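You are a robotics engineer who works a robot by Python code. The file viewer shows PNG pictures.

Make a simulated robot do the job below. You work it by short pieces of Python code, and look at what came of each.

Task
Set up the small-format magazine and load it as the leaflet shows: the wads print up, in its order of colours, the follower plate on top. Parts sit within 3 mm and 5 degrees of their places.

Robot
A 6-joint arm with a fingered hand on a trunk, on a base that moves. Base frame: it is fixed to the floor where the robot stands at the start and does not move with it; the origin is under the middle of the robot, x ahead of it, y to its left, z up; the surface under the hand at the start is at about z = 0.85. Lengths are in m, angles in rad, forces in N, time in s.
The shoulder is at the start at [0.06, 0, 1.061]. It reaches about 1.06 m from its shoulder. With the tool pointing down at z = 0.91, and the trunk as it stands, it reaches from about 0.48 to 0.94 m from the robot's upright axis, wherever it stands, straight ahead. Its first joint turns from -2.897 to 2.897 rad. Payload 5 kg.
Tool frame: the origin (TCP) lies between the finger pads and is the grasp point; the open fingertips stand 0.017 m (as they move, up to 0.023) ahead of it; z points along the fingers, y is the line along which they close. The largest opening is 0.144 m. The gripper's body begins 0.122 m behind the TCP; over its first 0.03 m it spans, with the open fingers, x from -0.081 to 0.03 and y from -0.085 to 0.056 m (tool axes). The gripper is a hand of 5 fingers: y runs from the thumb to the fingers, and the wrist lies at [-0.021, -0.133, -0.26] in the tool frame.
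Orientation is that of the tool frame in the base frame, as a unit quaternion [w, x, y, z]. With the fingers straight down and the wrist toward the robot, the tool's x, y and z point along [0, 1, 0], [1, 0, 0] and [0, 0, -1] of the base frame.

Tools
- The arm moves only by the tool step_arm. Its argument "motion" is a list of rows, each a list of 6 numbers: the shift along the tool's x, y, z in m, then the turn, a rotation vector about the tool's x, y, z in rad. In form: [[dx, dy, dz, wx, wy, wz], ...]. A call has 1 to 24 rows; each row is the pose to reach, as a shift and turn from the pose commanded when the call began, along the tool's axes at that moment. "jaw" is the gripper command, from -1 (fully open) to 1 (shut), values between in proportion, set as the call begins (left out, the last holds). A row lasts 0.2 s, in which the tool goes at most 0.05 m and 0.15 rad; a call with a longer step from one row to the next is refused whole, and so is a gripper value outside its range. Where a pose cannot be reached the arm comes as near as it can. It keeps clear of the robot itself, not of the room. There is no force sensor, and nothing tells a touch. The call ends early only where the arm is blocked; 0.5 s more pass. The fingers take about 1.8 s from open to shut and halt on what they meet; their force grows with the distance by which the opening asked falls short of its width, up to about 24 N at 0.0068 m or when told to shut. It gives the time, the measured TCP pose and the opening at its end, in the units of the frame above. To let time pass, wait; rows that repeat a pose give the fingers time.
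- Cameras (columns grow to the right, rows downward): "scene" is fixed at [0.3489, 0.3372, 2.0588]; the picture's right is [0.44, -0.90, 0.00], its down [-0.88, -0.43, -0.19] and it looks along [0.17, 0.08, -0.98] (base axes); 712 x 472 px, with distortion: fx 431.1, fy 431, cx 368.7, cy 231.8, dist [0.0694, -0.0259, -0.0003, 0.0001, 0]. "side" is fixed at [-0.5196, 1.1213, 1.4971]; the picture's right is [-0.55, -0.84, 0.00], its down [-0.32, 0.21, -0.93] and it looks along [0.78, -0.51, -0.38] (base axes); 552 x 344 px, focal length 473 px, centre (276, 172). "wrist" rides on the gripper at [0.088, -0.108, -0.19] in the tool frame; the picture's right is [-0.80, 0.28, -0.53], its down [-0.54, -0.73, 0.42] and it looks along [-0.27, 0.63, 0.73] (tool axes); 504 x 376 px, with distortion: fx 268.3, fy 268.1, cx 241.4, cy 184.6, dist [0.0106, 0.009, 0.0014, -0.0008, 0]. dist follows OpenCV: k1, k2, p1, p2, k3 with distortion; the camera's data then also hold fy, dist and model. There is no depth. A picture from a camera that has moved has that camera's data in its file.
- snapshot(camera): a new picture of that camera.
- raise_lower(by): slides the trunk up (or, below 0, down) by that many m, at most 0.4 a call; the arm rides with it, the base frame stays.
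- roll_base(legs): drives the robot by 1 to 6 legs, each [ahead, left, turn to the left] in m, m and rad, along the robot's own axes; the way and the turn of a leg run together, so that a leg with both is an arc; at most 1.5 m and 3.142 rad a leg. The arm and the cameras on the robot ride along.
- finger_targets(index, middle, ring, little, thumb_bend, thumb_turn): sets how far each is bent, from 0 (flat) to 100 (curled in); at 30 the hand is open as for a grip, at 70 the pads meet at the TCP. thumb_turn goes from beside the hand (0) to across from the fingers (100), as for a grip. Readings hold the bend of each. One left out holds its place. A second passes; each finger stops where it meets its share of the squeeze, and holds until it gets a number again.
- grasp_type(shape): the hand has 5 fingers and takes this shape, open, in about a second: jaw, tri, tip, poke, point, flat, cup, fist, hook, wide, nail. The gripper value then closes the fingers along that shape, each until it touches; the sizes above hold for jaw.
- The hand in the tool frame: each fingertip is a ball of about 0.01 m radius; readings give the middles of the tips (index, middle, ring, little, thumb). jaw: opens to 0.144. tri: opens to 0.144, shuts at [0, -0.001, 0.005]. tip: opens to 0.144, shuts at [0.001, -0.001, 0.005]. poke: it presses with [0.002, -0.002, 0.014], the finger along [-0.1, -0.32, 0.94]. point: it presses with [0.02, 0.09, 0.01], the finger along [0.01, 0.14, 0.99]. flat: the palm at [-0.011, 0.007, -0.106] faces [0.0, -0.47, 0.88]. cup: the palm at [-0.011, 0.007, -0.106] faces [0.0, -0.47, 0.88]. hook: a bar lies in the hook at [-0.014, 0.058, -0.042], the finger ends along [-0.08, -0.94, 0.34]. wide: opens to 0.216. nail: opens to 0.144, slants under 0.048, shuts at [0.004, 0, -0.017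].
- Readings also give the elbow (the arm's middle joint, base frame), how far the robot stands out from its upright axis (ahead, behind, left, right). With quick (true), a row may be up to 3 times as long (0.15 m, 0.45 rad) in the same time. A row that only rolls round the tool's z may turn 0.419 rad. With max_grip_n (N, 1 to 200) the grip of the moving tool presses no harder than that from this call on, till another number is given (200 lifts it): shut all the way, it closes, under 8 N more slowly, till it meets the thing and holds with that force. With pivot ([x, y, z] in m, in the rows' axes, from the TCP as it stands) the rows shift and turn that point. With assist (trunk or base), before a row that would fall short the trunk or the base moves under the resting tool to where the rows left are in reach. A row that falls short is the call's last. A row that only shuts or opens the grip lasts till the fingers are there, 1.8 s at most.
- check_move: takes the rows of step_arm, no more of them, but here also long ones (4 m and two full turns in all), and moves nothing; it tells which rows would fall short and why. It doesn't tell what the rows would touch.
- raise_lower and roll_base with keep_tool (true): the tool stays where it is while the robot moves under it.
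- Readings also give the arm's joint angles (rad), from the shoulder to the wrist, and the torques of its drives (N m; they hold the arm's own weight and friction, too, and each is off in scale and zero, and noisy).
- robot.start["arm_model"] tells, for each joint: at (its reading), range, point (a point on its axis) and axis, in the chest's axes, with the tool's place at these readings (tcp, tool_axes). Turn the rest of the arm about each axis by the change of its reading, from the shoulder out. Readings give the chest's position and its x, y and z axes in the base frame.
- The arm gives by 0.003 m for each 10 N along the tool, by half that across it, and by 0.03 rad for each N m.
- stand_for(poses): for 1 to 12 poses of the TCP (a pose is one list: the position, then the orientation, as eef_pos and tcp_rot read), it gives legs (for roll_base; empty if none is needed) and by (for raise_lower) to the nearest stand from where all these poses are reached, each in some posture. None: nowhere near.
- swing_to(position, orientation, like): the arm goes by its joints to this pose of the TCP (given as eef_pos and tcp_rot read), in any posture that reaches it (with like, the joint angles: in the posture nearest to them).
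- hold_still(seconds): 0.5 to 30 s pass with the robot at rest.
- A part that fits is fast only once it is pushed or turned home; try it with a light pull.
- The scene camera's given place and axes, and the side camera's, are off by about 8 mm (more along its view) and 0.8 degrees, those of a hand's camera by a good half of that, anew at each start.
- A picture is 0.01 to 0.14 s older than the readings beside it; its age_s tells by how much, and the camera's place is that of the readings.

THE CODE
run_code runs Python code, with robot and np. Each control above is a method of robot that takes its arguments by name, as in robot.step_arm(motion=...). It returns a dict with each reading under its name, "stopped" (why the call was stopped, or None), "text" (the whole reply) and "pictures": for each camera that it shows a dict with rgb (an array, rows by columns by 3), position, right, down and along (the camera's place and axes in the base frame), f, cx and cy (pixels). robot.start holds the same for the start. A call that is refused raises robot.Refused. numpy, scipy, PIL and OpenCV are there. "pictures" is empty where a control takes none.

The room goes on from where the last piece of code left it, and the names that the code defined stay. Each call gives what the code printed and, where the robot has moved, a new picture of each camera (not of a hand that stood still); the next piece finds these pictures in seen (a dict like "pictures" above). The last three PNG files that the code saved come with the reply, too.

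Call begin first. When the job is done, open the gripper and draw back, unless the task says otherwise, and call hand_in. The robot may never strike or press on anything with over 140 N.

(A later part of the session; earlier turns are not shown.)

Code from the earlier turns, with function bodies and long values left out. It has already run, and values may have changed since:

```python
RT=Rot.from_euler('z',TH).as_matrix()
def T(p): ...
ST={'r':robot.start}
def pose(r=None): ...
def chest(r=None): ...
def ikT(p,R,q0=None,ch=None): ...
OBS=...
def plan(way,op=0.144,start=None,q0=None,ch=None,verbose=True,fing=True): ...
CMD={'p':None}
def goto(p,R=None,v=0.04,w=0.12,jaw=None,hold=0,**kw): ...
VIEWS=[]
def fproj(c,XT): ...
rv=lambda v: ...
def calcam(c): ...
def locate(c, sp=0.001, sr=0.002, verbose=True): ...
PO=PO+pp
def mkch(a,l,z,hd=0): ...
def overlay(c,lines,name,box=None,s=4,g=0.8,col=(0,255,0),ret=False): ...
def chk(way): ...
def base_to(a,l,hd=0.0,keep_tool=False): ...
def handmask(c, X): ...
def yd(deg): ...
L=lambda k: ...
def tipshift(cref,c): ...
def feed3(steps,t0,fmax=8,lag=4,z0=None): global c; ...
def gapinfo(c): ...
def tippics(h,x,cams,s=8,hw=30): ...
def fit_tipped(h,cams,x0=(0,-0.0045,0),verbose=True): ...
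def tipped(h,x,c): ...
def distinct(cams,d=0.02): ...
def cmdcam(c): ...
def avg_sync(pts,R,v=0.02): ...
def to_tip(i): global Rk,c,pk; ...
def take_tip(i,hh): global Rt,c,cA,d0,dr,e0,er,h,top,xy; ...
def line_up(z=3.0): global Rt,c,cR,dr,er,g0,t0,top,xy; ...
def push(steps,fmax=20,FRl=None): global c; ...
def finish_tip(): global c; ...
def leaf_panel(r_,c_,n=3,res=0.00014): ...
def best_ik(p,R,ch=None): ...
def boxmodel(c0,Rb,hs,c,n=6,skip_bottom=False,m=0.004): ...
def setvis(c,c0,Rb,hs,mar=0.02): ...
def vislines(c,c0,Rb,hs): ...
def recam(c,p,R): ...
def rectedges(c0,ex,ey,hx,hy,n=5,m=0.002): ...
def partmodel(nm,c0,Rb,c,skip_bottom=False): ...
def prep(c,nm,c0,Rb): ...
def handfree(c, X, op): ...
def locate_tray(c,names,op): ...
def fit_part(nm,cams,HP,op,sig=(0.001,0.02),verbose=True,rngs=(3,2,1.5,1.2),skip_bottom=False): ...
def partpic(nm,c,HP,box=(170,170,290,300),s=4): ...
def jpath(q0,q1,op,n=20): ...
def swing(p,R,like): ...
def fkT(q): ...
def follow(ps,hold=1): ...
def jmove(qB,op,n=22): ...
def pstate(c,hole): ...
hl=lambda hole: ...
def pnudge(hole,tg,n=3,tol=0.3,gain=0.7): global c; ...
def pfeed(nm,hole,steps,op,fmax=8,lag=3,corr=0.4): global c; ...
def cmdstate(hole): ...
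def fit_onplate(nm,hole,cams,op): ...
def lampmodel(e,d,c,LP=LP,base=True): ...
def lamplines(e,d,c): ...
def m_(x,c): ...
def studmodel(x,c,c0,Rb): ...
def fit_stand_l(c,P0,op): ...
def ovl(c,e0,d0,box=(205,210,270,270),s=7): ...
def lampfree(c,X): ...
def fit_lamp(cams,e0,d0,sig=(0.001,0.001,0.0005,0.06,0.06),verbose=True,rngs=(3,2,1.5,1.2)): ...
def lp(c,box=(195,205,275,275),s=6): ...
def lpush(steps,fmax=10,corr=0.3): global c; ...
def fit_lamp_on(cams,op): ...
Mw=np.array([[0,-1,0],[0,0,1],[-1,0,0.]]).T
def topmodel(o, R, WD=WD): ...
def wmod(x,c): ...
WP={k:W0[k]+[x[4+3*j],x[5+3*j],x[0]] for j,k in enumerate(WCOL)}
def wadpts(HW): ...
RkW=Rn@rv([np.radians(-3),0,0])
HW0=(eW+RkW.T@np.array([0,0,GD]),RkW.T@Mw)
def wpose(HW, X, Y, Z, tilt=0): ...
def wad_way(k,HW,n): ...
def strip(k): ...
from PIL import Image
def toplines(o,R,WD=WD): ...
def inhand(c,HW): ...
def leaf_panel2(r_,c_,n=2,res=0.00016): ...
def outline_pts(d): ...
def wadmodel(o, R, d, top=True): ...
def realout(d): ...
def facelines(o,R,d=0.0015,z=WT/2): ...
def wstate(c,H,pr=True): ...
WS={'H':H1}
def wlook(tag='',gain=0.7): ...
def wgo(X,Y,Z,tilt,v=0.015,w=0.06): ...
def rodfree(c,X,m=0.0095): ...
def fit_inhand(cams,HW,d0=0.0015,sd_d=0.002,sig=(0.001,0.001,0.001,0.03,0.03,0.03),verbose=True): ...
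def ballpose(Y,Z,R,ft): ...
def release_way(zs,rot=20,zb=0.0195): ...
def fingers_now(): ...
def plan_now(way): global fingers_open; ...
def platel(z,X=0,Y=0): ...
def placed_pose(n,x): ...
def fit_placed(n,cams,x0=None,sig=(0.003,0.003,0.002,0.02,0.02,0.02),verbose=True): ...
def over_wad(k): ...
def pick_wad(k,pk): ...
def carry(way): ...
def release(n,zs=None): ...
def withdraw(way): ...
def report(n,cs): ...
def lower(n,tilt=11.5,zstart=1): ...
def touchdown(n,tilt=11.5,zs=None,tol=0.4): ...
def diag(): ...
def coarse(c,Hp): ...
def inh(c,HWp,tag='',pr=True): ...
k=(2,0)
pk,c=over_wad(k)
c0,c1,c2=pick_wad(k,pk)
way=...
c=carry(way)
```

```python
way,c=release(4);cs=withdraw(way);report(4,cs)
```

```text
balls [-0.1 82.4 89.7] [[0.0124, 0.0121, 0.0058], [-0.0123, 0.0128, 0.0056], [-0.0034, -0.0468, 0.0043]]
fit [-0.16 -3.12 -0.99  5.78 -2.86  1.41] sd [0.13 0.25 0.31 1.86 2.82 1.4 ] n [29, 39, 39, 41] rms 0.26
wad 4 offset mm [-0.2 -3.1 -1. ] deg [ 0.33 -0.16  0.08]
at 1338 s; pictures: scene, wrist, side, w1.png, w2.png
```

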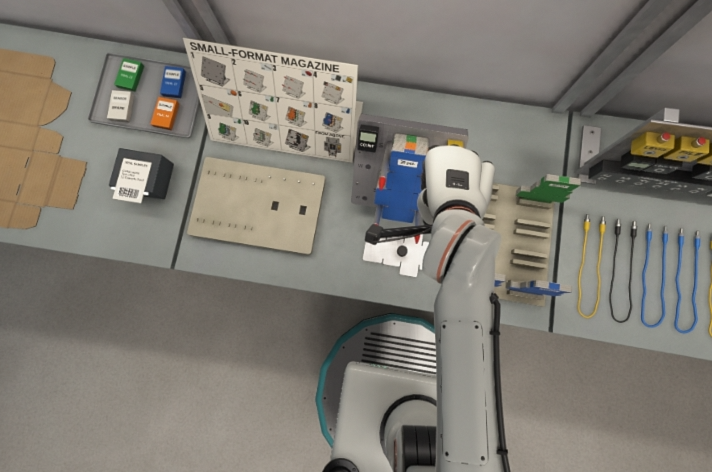

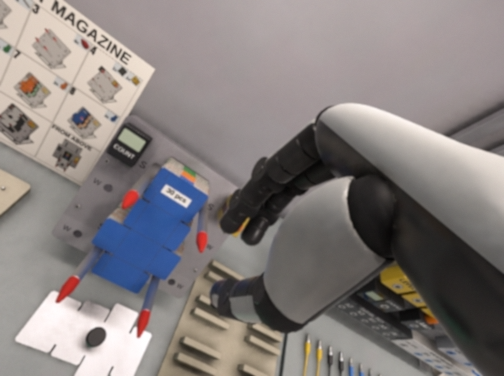

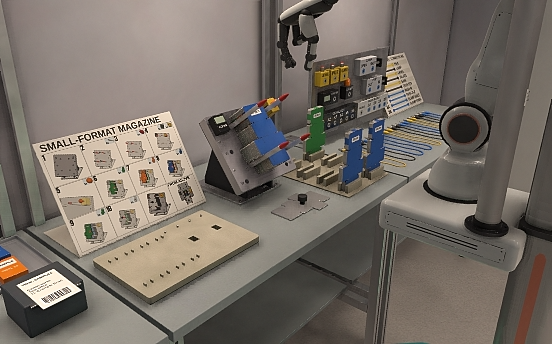

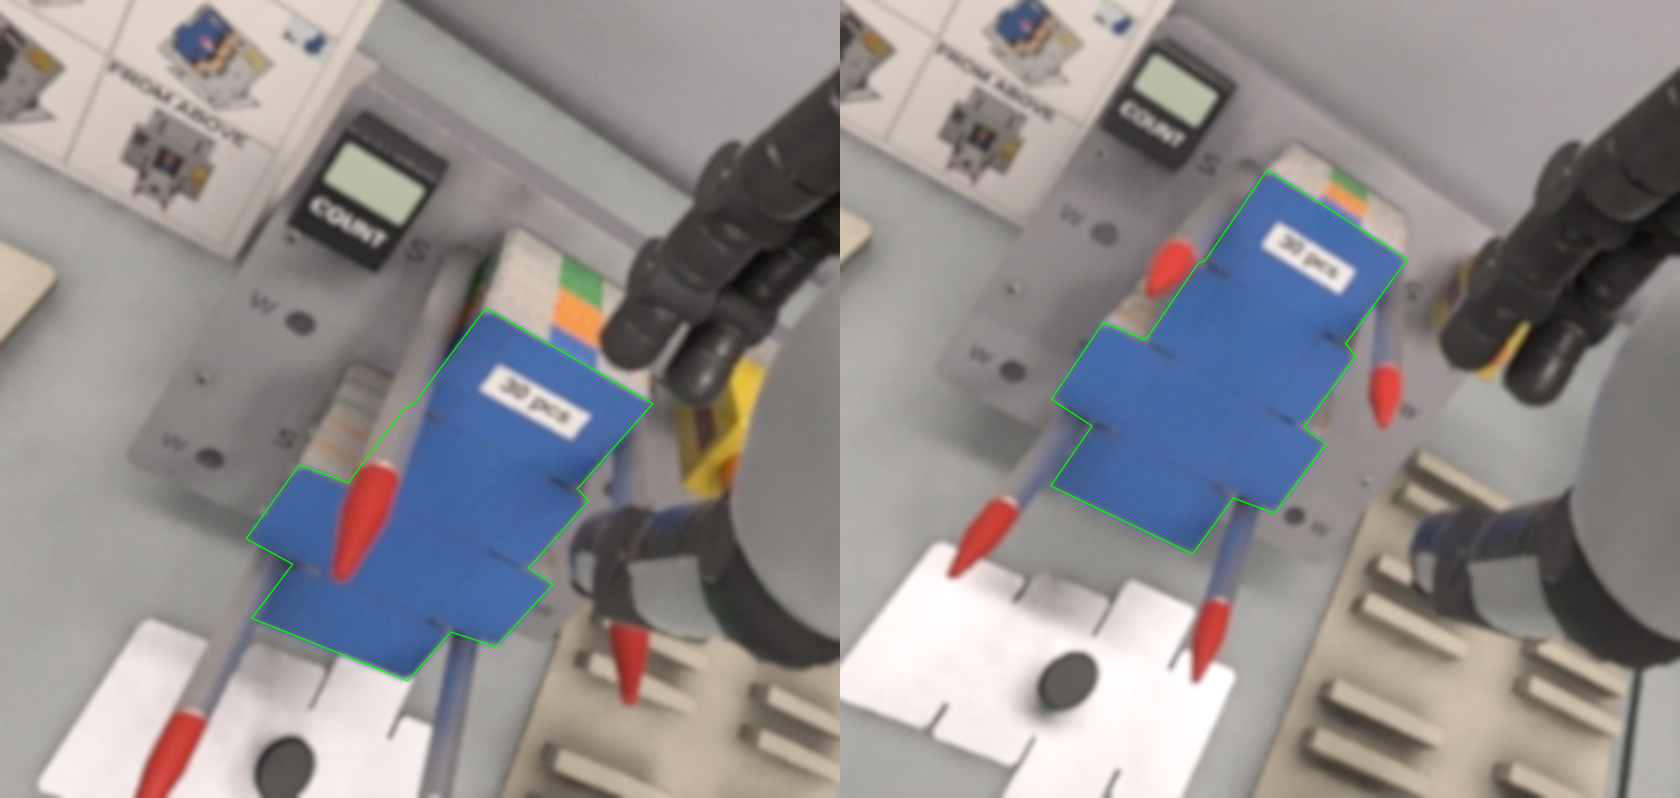

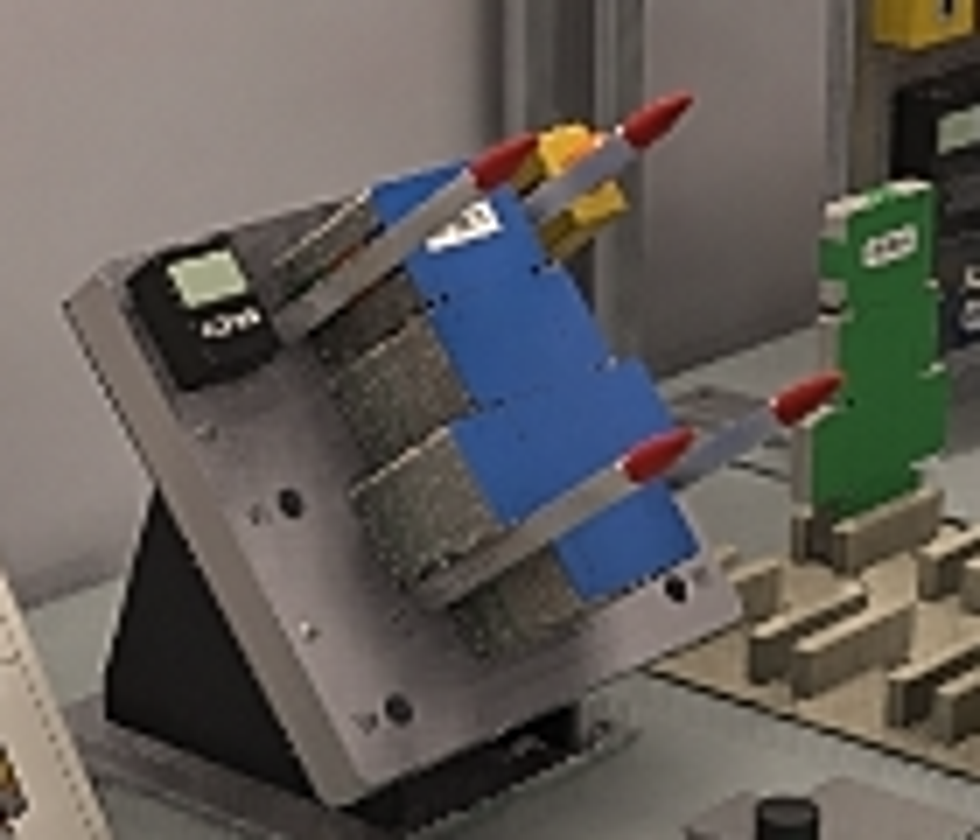

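```python
k=(0,0)
goto(np.r_[0.66,-0.034,1.22],RkW,v=0.035)
goto(np.r_[0.62,-0.034,1.15],RkW,v=0.035)
pk=WP[k]-RkW@HW0[0]
print(chk([(np.r_[pk[:2],1.15],RkW),(pk+[0,0,0.06],RkW),(pk,RkW),(pk+[0,0,0.13],RkW),(np.r_[0.62,-0.03,pk[2]+0.2],RkW)]))
plan([(np.r_[pk[:2],1.15],RkW),(pk+[0,0,0.06],RkW),(pk,RkW),(pk+[0,0,0.13],RkW),(np.r_[0.62,-0.03,pk[2]+0.2],RkW)],op=0.036)
pk,c=over_wad(k)
print(c['tp']-CMD['p'],ST['r']['joint angles'],ST['r']['opening'])
overlay(c,toplines(WP[k],Mw),'w1.png',box=(110,160,330,340),s=4)
```

```text
would fall short: row 1, 3, 4 (row 1: the arm would meet the robot's body; short by 0.004 m and 0.0 rad; another posture of the arm reaches the last pose; with assist the robot looks for a place from which the rows are in reach)
fingertips at the last pose, as now bent (base frame): [[0.607, 0.168, 1.241], [0.616, 0.145, 1.241], [0.599, 0.116, 1.339], [0.603, 0.1, 1.346], [0.556, 0.136, 1.24]]
ik 0.0000 dq 0.04 [ 0.51 -0.5   0.    2.42  0.34  0.77 -1.05] {}
ik 0.0000 dq 0.05 [ 0.51 -0.45  0.    2.5   0.48  0.64 -1.14] {'w00t': (0.039, 13)}
ik 0.0139 dq 0.09 [ 0.51 -0.34  0.    2.57  0.78  0.48 -1.38] {'w00t': (0.008, 13)}
ik 0.0000 dq 0.11 [ 0.51 -0.52  0.    2.37  0.28  0.84 -1.01] {'w00t': (0.008, 13)}
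ik 0.0000 dq 0.06 [ 0.4  -0.37  0.    2.09  0.11  0.93 -0.82] {}
would fall short: row 1, 3 (row 1: the arm would meet the robot's body; short by 0.004 m and 0.0 rad; the last pose is in reach with the trunk moved by -0.05 m; with assist the robot looks for a place from which the rows are in reach)
Traceback (most recent call last):
  File "code234", line 7, in <module>
    pk,c=over_wad(k)
         ~~~~~~~~^^^
  File "code211", line 9, in over_wad
    assert t.startswith('every row'),t
           ~~~~~~~~~~~~^^^^^^^^^^^^^
AssertionError: would fall short: row 1, 3 (row 1: the arm would meet the robot's body; short by 0.004 m and 0.0 rad; the last pose is in reach with the trunk moved by -0.05 m; with assist the robot looks for a place from which the rows are in reach)
at 1342 s; pictures: scene, wrist, side
```

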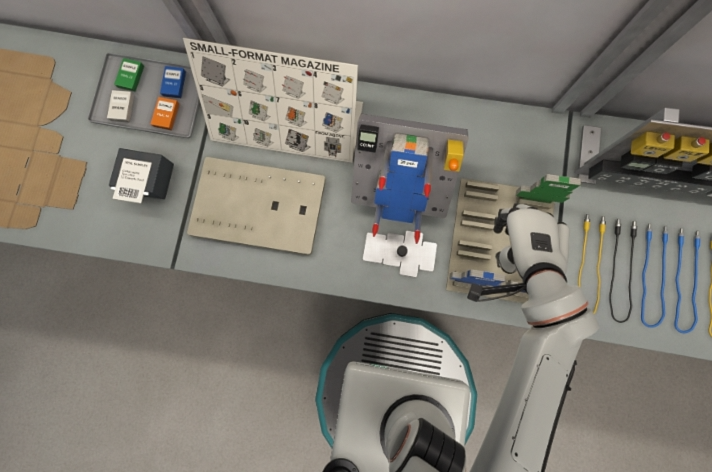

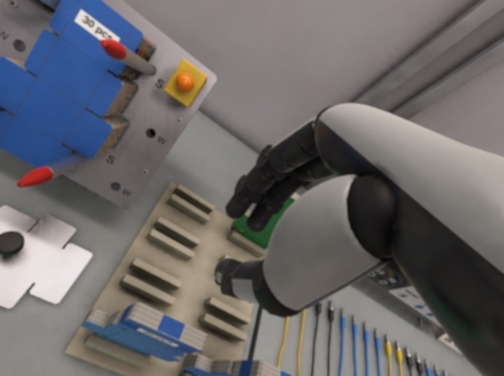

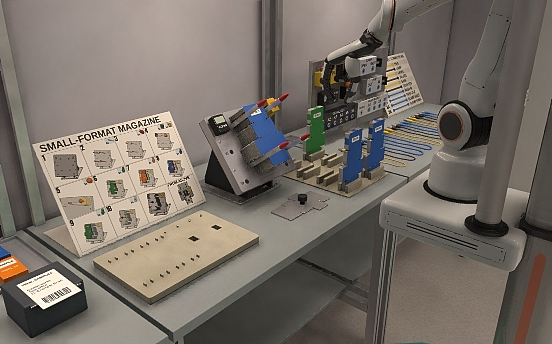

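```python
for a_ in (0.06,0.04):
    ch=mkch(a_,0.074,1.177);print('a',a_)
    for kk in [(0,0),(0,1),(3,1)]:
        p_=WP[kk]-RkW@HW0[0]
        for dz in (0,0.13,0.235):
            q,e=ikT(p_+[0,0,dz],RkW,np.array(ST['r']['joint angles']),ch);print(kk,dz,np.round(q,2),round(e,4))
    Hd=(HW0[0],HW0[1]@rv([np.radians(5),0,0]))
    for Z_ in (0.205,0.075):
        q,e=ikT(*wpose(Hd,0,-0.1,Z_,11.5),np.array(ST['r']['joint angles']),ch);print(Z_,np.round(q,2),round(e,4))
```

```text
a 0.06
(0, 0) 0 [ 0.42 -0.17  0.    2.44  0.79  0.39 -1.29] 0.0
(0, 0) 0.13 [ 0.42 -0.35  0.    2.24  0.26  0.74 -0.89] 0.0
(0, 0) 0.235 [ 0.42 -0.38  0.    2.01  0.07  1.03 -0.83] 0.0
(0, 1) 0 [ 0.76  0.06  0.    2.2   0.81  0.66 -1.7 ] 0.0
(0, 1) 0.13 [ 0.76 -0.1   0.    2.02  0.42  0.93 -1.39] 0.0
(0, 1) 0.235 [ 0.76 -0.14  0.    1.8   0.23  1.18 -1.28] 0.0
(3, 1) 0 [ 0.47  0.59  0.    1.46  0.44  0.63 -1.07] 0.0
(3, 1) 0.13 [ 0.47  0.49  0.    1.28  0.19  0.91 -0.93] 0.0
(3, 1) 0.235 [ 0.47  0.5   0.    1.    0.02  1.2  -0.89] 0.0
0.205 [-0.18  0.26  0.    1.34 -0.53  1.68 -0.32] 0.0
0.075 [-0.15  0.59  0.    1.06 -0.5   1.61 -0.32] 0.0
a 0.04
(0, 0) 0 [ 0.39 -0.12  0.    2.39  0.78  0.38 -1.25] 0.0
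(0, 0) 0.13 [ 0.39 -0.29  0.    2.2   0.25  0.72 -0.86] 0.0
(0, 0) 0.235 [ 0.39 -0.32  0.    1.97  0.06  1.01 -0.8 ] 0.0
(0, 1) 0 [ 0.73  0.09  0.    2.16  0.8   0.64 -1.65] 0.0
(0, 1) 0.13 [ 0.73 -0.06  0.    1.98  0.42  0.91 -1.34] 0.0
(0, 1) 0.235 [ 0.73 -0.1   0.    1.76  0.22  1.16 -1.24] 0.0
(3, 1) 0 [ 0.46  0.64  0.    1.38  0.4   0.65 -1.02] 0.0
(3, 1) 0.13 [ 0.46  0.55  0.    1.19  0.16  0.94 -0.9 ] 0.0
(3, 1) 0.235 [ 0.46  0.58  0.    0.89 -0.01  1.24 -0.87] 0.0
0.205 [-0.17  0.32  0.    1.25 -0.55  1.7  -0.34] 0.0
0.075 [-0.14  0.67  0.    0.93 -0.53  1.67 -0.35] 0.0
at 1342 s; pictures: none, as the robot has not moved
```

```python
base_to(0.05,0.074)
print(pose()[0],chest())
pk,c=over_wad(k)
print(c['tp']-CMD['p'],ST['r']['joint angles'],ST['r']['opening'])
cl=locate(VIEWS[-1])
overlay(c,toplines(WP[k],Mw),'w1.png',box=(110,160,330,340),s=4)
```

```text
chest [0.0482 0.0728 1.176 ]
[ 0.5466 -0.0343  1.1495] (array([0.0482, 0.0728, 1.176 ]), array([[ 1.    ,  0.001 ,  0.0002],
       [-0.001 ,  1.    ,  0.0002],
       [-0.0001, -0.0002,  1.    ]]))
every row is in reach
[ 0.0027  0.0011 -0.0002] [0.393, -0.201, 0.0, 2.363, 0.557, 0.466, -1.058] 0.0354
locate n=4 dp [-0.2  -0.63 -0.11] dr [-0.06 -0.01  0.02] rms 0.07
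at 1346 s; pictures: scene, wrist, side, w1.png
```

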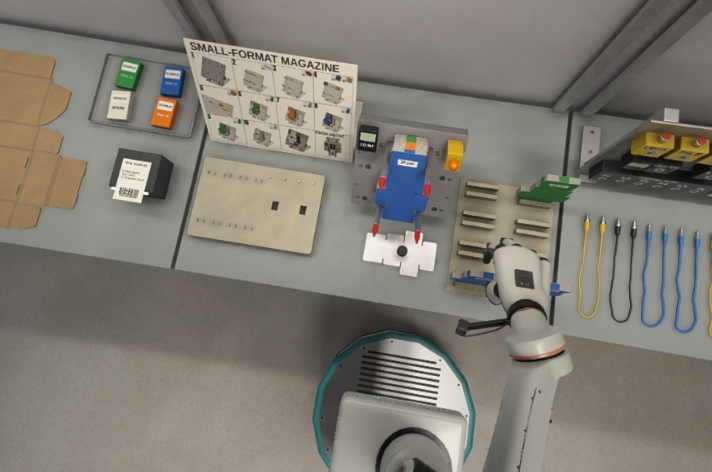

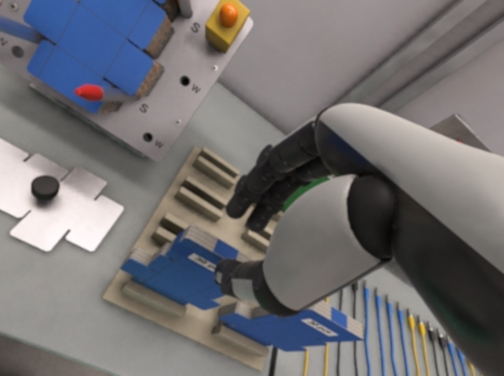

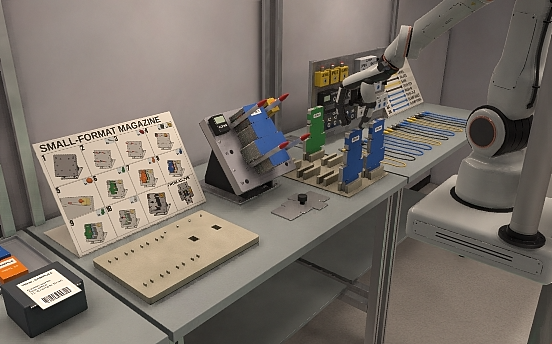

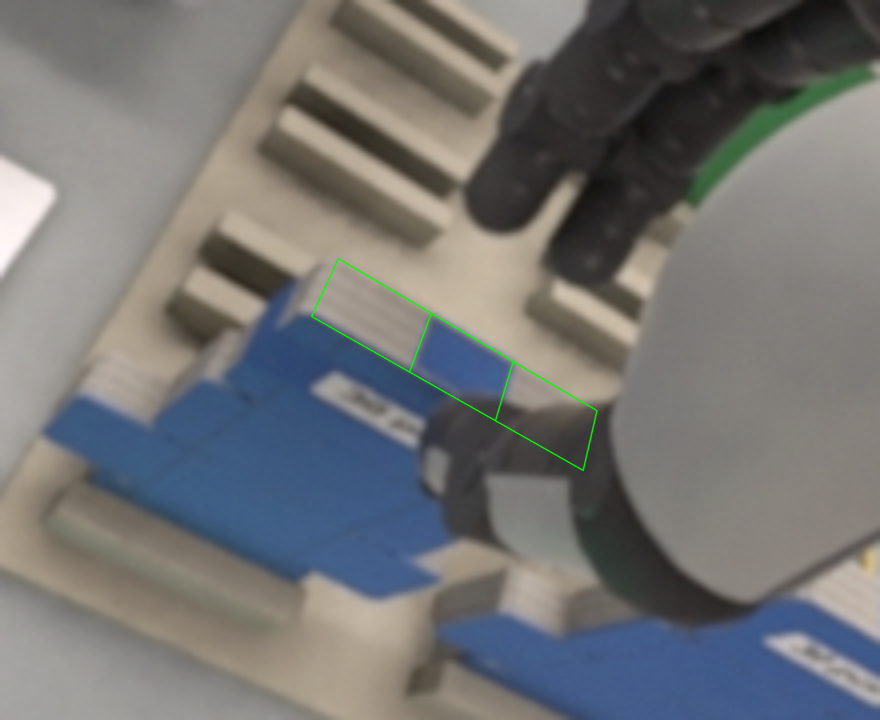

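```python
t=chk([(pk,RkW),(pk+[0,0,0.13],RkW),(pk+[0.03,0,0.235],RkW)]).split('\n')[0];print(t);assert t.startswith('every')
c0,c1,c2=pick_wad(k,pk)
Image.fromarray(np.hstack([overlay(c,facelines(*inhand(c,WS['H']),0),None,box=(110,185,290,320),s=5,ret=True) for c in (c1,c2)])).save('w1.png')
n=5
way=[(pk+[0.03,0,0.235],RkW),wpose(WS['H'],0.06,-0.06,0.26,15),wpose(WS['H'],0,-0.1,0.205,12)]
plan(way,op=0.012);print(chk(way))
```

```text
every row is in reach
offsets [[1.5, 1.9, -0.7], [1.3, 1.6, 0.9], [0.1, 1.5, -0.6]] [ 0.12  0.14 -0.22]
opening 0.0105 [[0.0126, 0.0133, 0.006], [-0.012, 0.0131, 0.0052], [0.0007, -0.0176, 0.004]]
fit [-0.08 -0.01  0.55 -2.28 -2.17  1.32 -0.21] sd [0.34 0.67 0.46 1.99 3.33 2.22 0.16] n [53] rms 0.30
fit [-0.2   0.28  0.74 -1.52 -1.32 -0.07 -0.25] sd [0.26 0.51 0.36 1.51 2.45 1.66 0.14] n [53, 51] rms 0.34
 in hand: o [ 0.4 -0.8 -8.4] rot [-0.39 -0.25  0.04] | 
ik 0.0000 dq 0.05 [ 0.37 -0.27  0.    1.92  0.05  0.99 -0.76] {'w01t': (0.043, 46)}
ik 0.0000 dq 0.09 [-0.08  0.08  0.    1.4  -0.51  1.63 -0.41] {}
ik 0.0000 dq 0.03 [-0.18  0.2   0.    1.41 -0.49  1.52 -0.25] {'rod_ur': (0.051, 15), 'rod_lr': (0.03, 49), 'rod_ul': (0.051, 14), 'rod_ll': (0.03, 56)}
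every row is in reach
fingertips at the last pose, as now bent (base frame): [[0.565, 0.385, 1.235], [0.572, 0.362, 1.236], [0.598, 0.345, 1.333], [0.604, 0.329, 1.341], [0.543, 0.365, 1.248]]
at 1355 s; pictures: scene, wrist, side, w1.png
```

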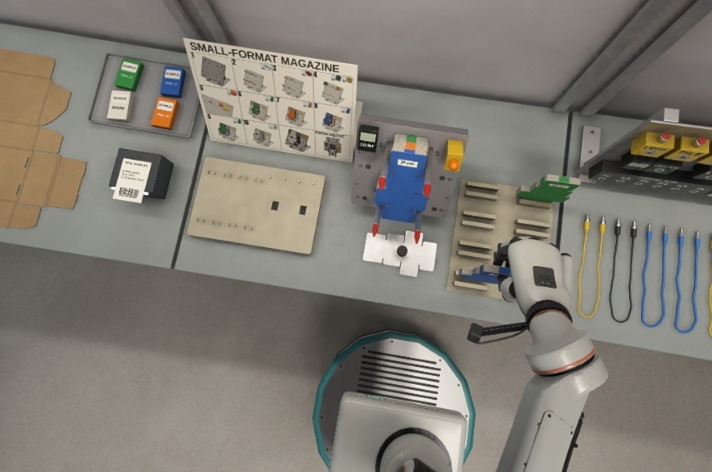

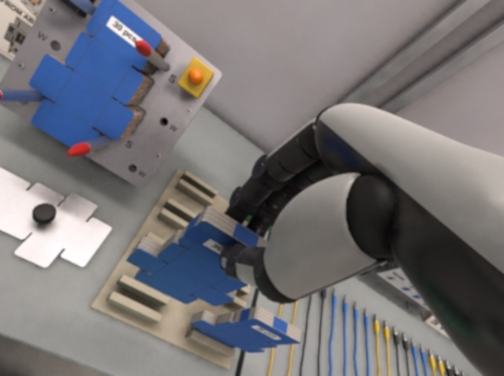

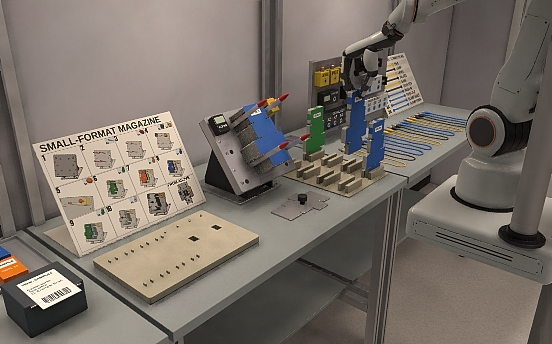

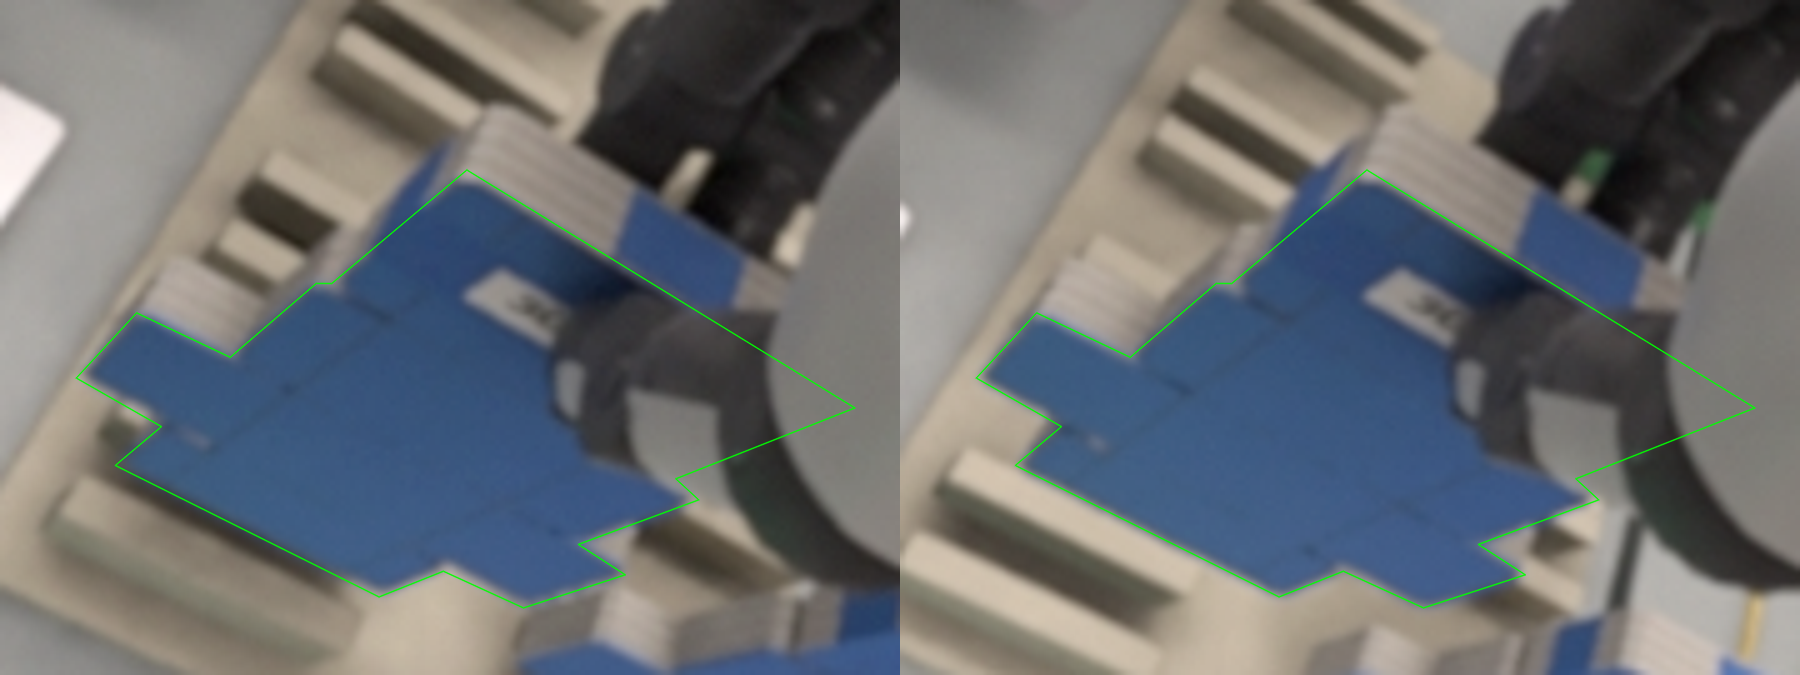

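```python
c=carry(way);cs=lower(5);s=touchdown(5)
overlay(WS['c'],facelines(*inhand(WS['c'],WS['H']),0),'w1.png',box=(100,170,290,340),s=5)
cl=locate(VIEWS[-1])
```

```text
in hand: o [ 0.5 -1.4 -8.4] rot [ 1.7  -0.25  0.15] | bottom [ 58.8 -56.2 254.1] top [ 57.6 135.1 314.1] tilt 17.4 roll 0.0 yaw 0.34
 in hand: o [ 0.4 -1.9 -8.3] rot [ 2.79 -0.36  0.17] | bottom [   2.  -100.6  202.8] top [  0.7  94.7 247.9] tilt 13.0 roll -0.0 yaw 0.38
 in hand: o [ 0.4 -1.9 -8.3] rot [ 3.03 -0.33  0.18] | bottom [  -1.2 -101.7  183.2] top [ -0.1  94.6 224.1] tilt 11.8 roll -0.2 yaw -0.28
 in hand: o [ 0.5 -2.  -8.3] rot [ 3.07 -0.37  0.19] | bottom [   2.5 -101.6  164. ] top [  1.4  94.8 204.2] tilt 11.6 roll 0.2 yaw 0.28
 in hand: o [ 0.4 -1.9 -8.3] rot [ 2.99 -0.41 -0.05] | bottom [  -1.2 -100.9  165.2] top [  0.1  95.6 205.3] tilt 11.5 roll -0.1 yaw -0.36
 in hand: o [ 0.5 -1.8 -8.3] rot [ 3.05 -0.3   0.28] | bottom [   0.2 -100.3  149.5] top [  0.3  96.1 189.7] tilt 11.6 roll -0.1 yaw -0.01
 in hand: o [ 0.5 -2.  -8.3] rot [ 3.13 -0.34  0.23] | bottom [  -0.5 -101.8  134.7] top [ -0.2  94.6 175.3] tilt 11.7 roll -0.0 yaw -0.06
 in hand: o [ 0.5 -1.9 -8.4] rot [ 3.21 -0.34  0.3 ] | bottom [   0.7 -101.7  121.7] top [  0.4  94.9 160.7] tilt 11.2 roll -0.0 yaw 0.09
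 in hand: o [ 0.5 -1.9 -8.3] rot [ 3.38 -0.35  0.33] | bottom [   1.4 -101.2   89.1] top [  0.9  95.1 130. ] tilt 11.8 roll 0.0 yaw 0.16
 in hand: o [ 0.5 -1.9 -8.3] rot [ 3.36 -0.43  0.38] | bottom [   0.4 -102.1   79.9] top [ -0.6  94.5 119.3] tilt 11.3 roll 0.2 yaw 0.25
 in hand: o [ 0.4 -2.7 -8. ] rot [4.01 0.39 0.03] | bottom [   0.1 -102.4   74.4] top [  0.5  93.7 115.9] tilt 12.0 roll -0.7 yaw 0.02
locate n=4 dp [-0.17 -0.15  0.24] dr [ 0.02  0.01 -0.03] rms 0.19
at 1369 s; pictures: scene, wrist, side, w1.png
```

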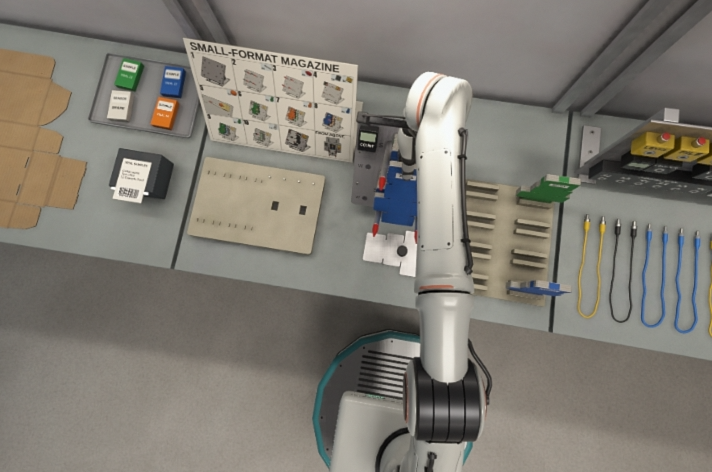

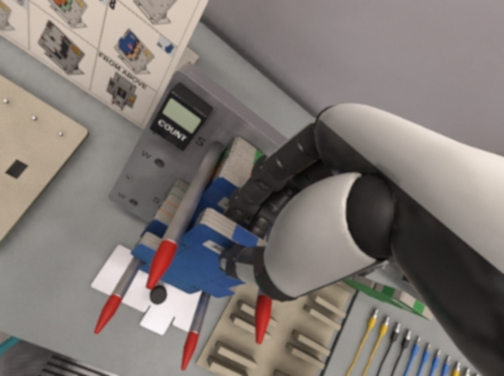

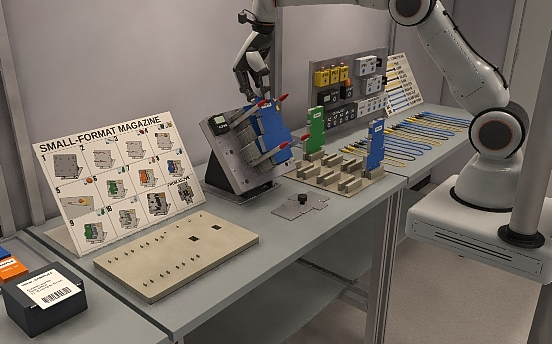

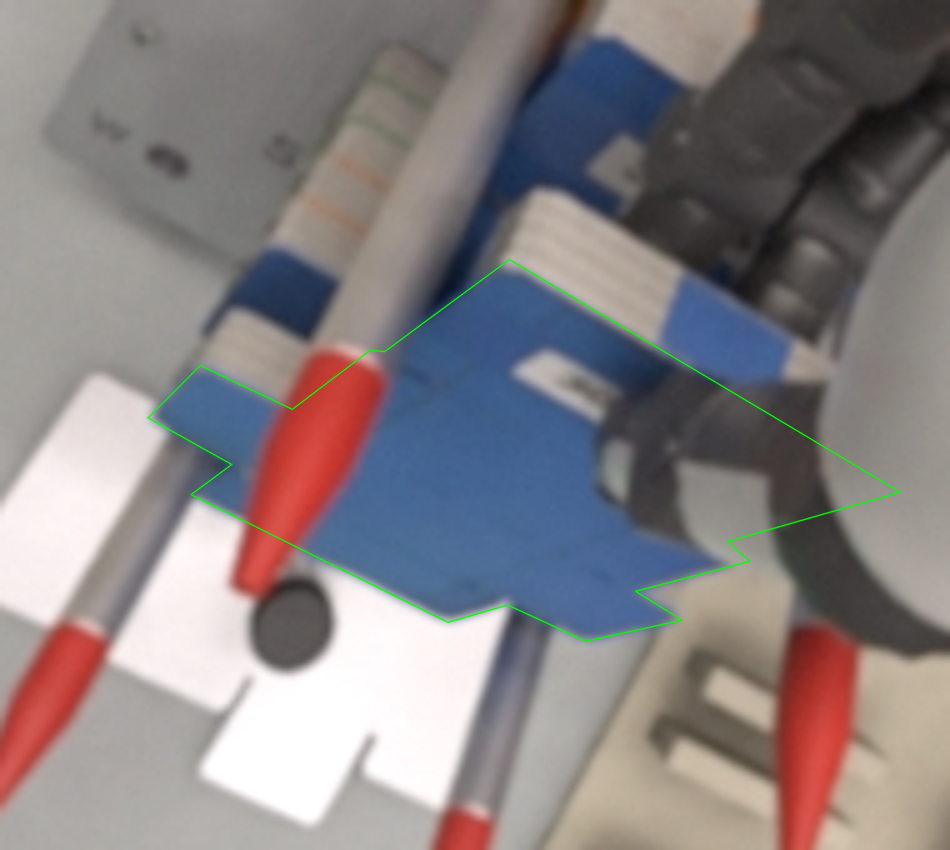

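```python
way,c=release(5);cs=withdraw(way);report(5,cs)
```

```text
balls [  0.8  82.1 106. ] [[0.0134, 0.0134, 0.0057], [-0.0128, 0.0119, 0.0063], [-0.0042, -0.0479, 0.0054]]
fit [-0.16 -3.42 -0.75  6.15 -0.5   0.86] sd [0.12 0.25 0.32 1.8  2.88 1.45] n [37, 38, 37, 44] rms 0.26
wad 5 offset mm [-0.2 -3.4 -0.7] deg [ 0.35 -0.03  0.05]
at 1381 s; pictures: scene, wrist, side, w1.png, w2.png
```

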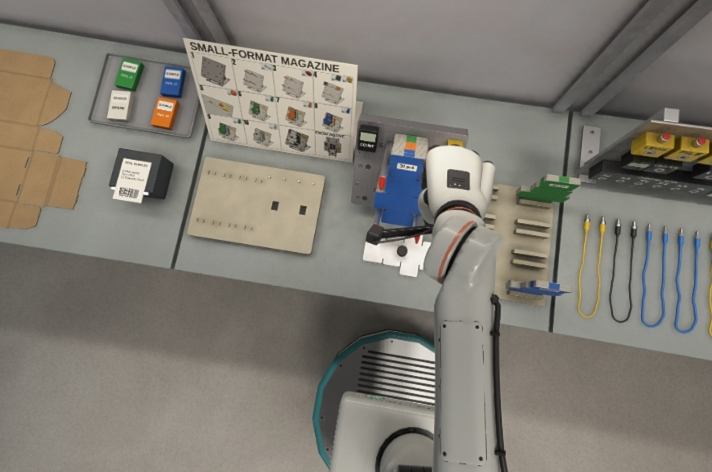

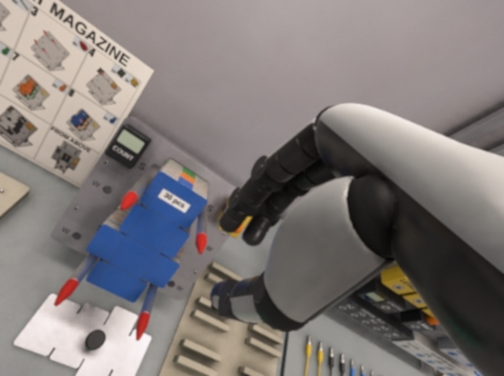

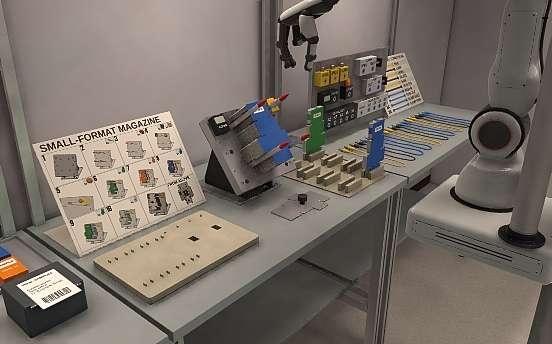

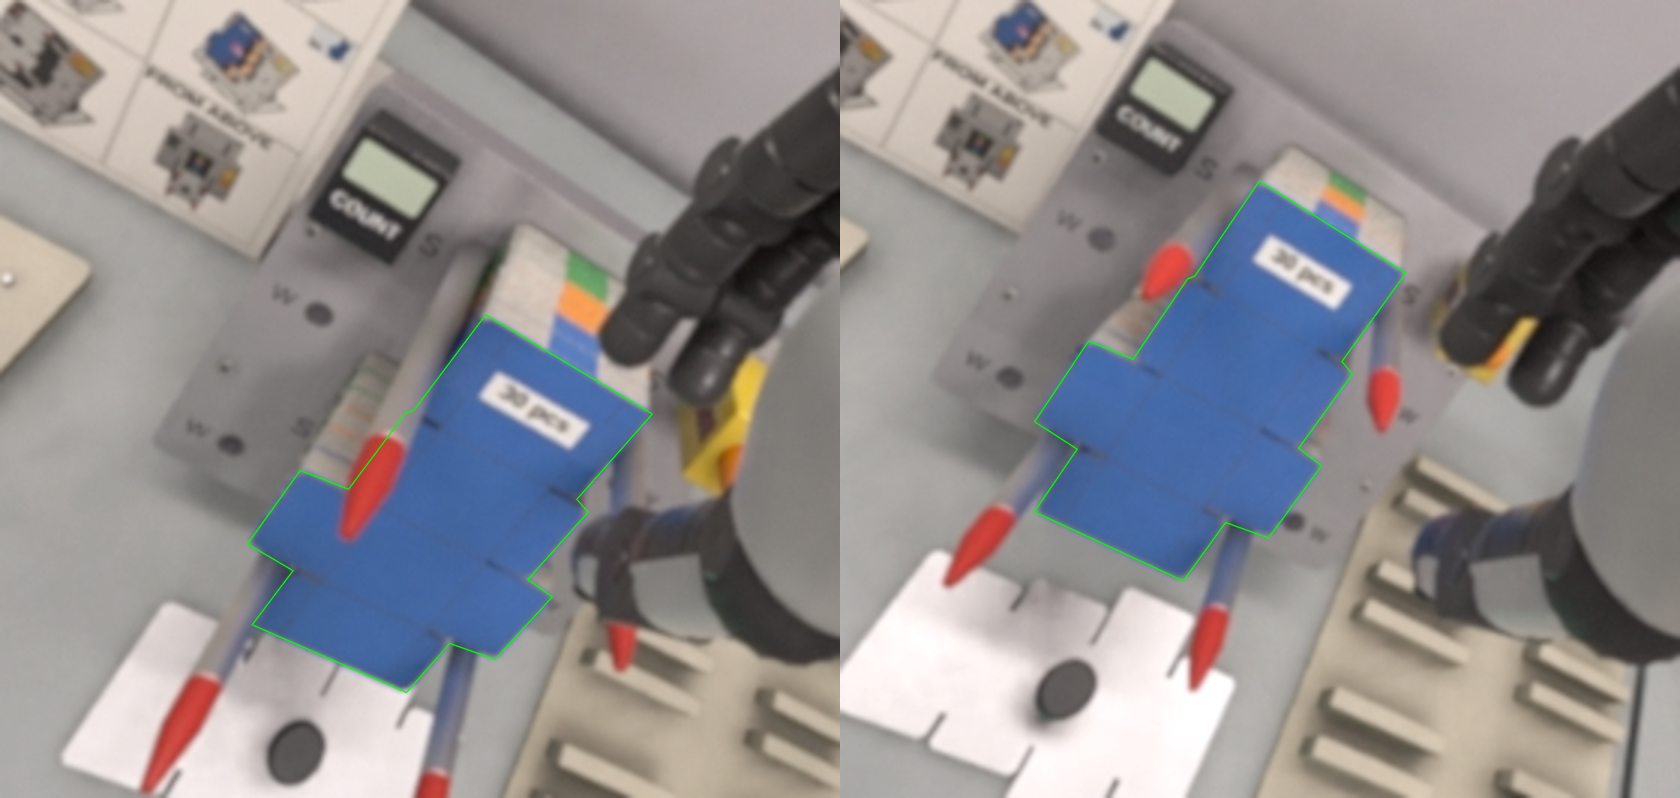

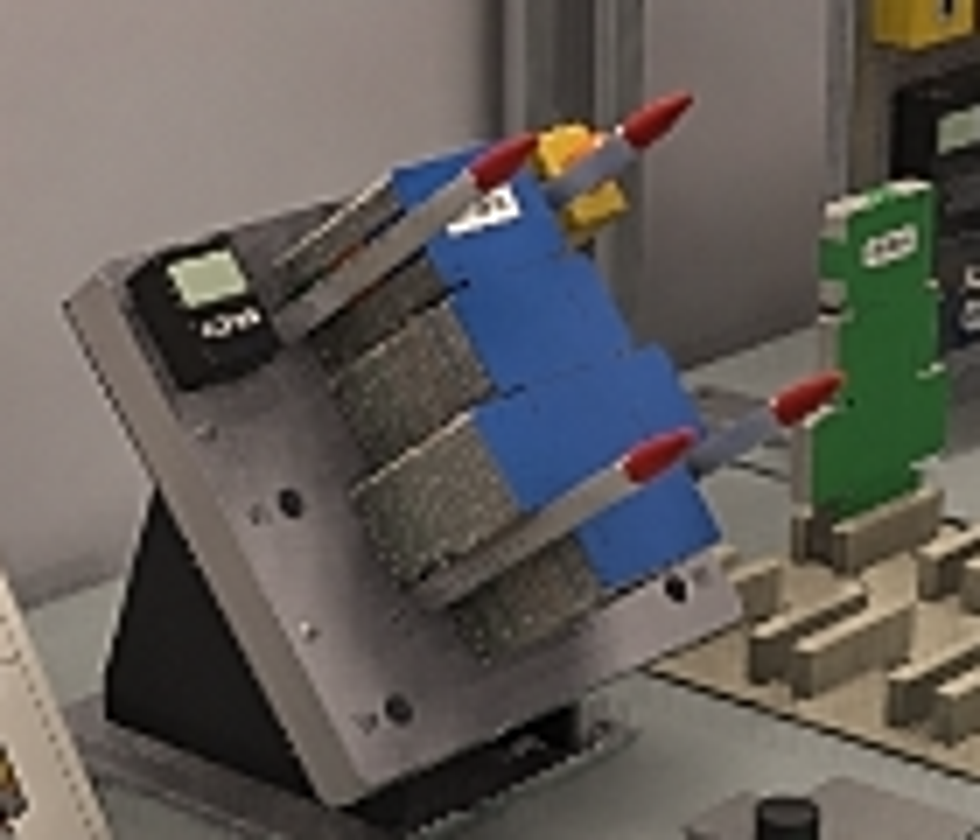

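```python
print(PO,OBS['follower'],OBS['table'],OBS['rackbase'],OBS['tray'])
fc=np.array([0.61,0.17,0.86])
sc=[]
for i,v in enumerate(VIEWS):
    kk=calcam(v);P_=fc+np.array([[0,0,0],[0.03,0.03,0],[-0.03,-0.03,0],[0.03,-0.03,0],[-0.03,0.03,0]]);u=fproj(kk,P_)
    if (u[:,0]>2).all() and (u[:,0]<502).all() and (u[:,1]>2).all() and (u[:,1]<374).all() and handmask(kk,P_).all() and ((P_-T(kk['position']))@(RT.T@np.array(kk['along']))>0).all():
        kk['i']=i;sc.append((np.linalg.norm(T(kk['position'])-fc),kk))
sc.sort(key=lambda a:a[0]);fv=distinct([kk for s,kk in sc])
print(len(fv),[(kk['i'],np.round(T(kk['position'])-fc,2).tolist()) for kk in fv[:16]])
ims=[]
for kk in fv[:12]:
    u=fproj(kk,fc)[0].astype(int);u=np.clip(u,70,[503-70,375-70]);ims.append(overlay(kk,[],None,box=(u[0]-70,u[1]-70,u[0]+70,u[1]+70),s=3.4,ret=True))
Image.fromarray(np.vstack([np.hstack(ims[i:i+4]) for i in (0,4,8)])).save('w1.png')
```

```text
[0.7891 0.1898 1.0224] (array([0.61 , 0.165, 0.865]), array([[1., 0., 0.],
       [0., 1., 0.],
       [0., 0., 1.]]), array([0.065, 0.105, 0.015])) (array([0.9 , 0.  , 0.82]), array([[1., 0., 0.],
       [0., 1., 0.],
       [0., 0., 1.]]), array([0.425, 2.   , 0.03 ])) (array([ 0.683, -0.108,  0.868]), array([[1., 0., 0.],
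       [0., 1., 0.],
       [0., 0., 1.]]), array([0.16 , 0.135, 0.018])) (array([0.676, 0.587, 0.86 ]), array([[1., 0., 0.],
       [0., 1., 0.],
       [0., 0., 1.]]), array([0.112, 0.172, 0.01 ]))
26 [(270, [-0.09, 0.07, 0.4]), (469, [0.0, 0.09, 0.41]), (453, [-0.02, 0.09, 0.42]), (471, [-0.2, 0.09, 0.38]), (451, [-0.04, 0.09, 0.44]), (10, [0.13, 0.1, 0.43]), (13, [0.11, 0.04, 0.44]), (438, [-0.14, 0.1, 0.45]), (676, [0.17, 0.1, 0.48]), (673, [0.14, 0.1, 0.5]), (672, [0.12, 0.1, 0.52]), (814, [-0.18, -0.12, 0.5]), (445, [0.13, 0.51, 0.16]), (823, [0.11, 0.11, 0.53]), (442, [0.13, 0.51, 0.19]), (440, [0.13, 0.51, 0.21])]
at 1381 s; pictures: w1.png
```

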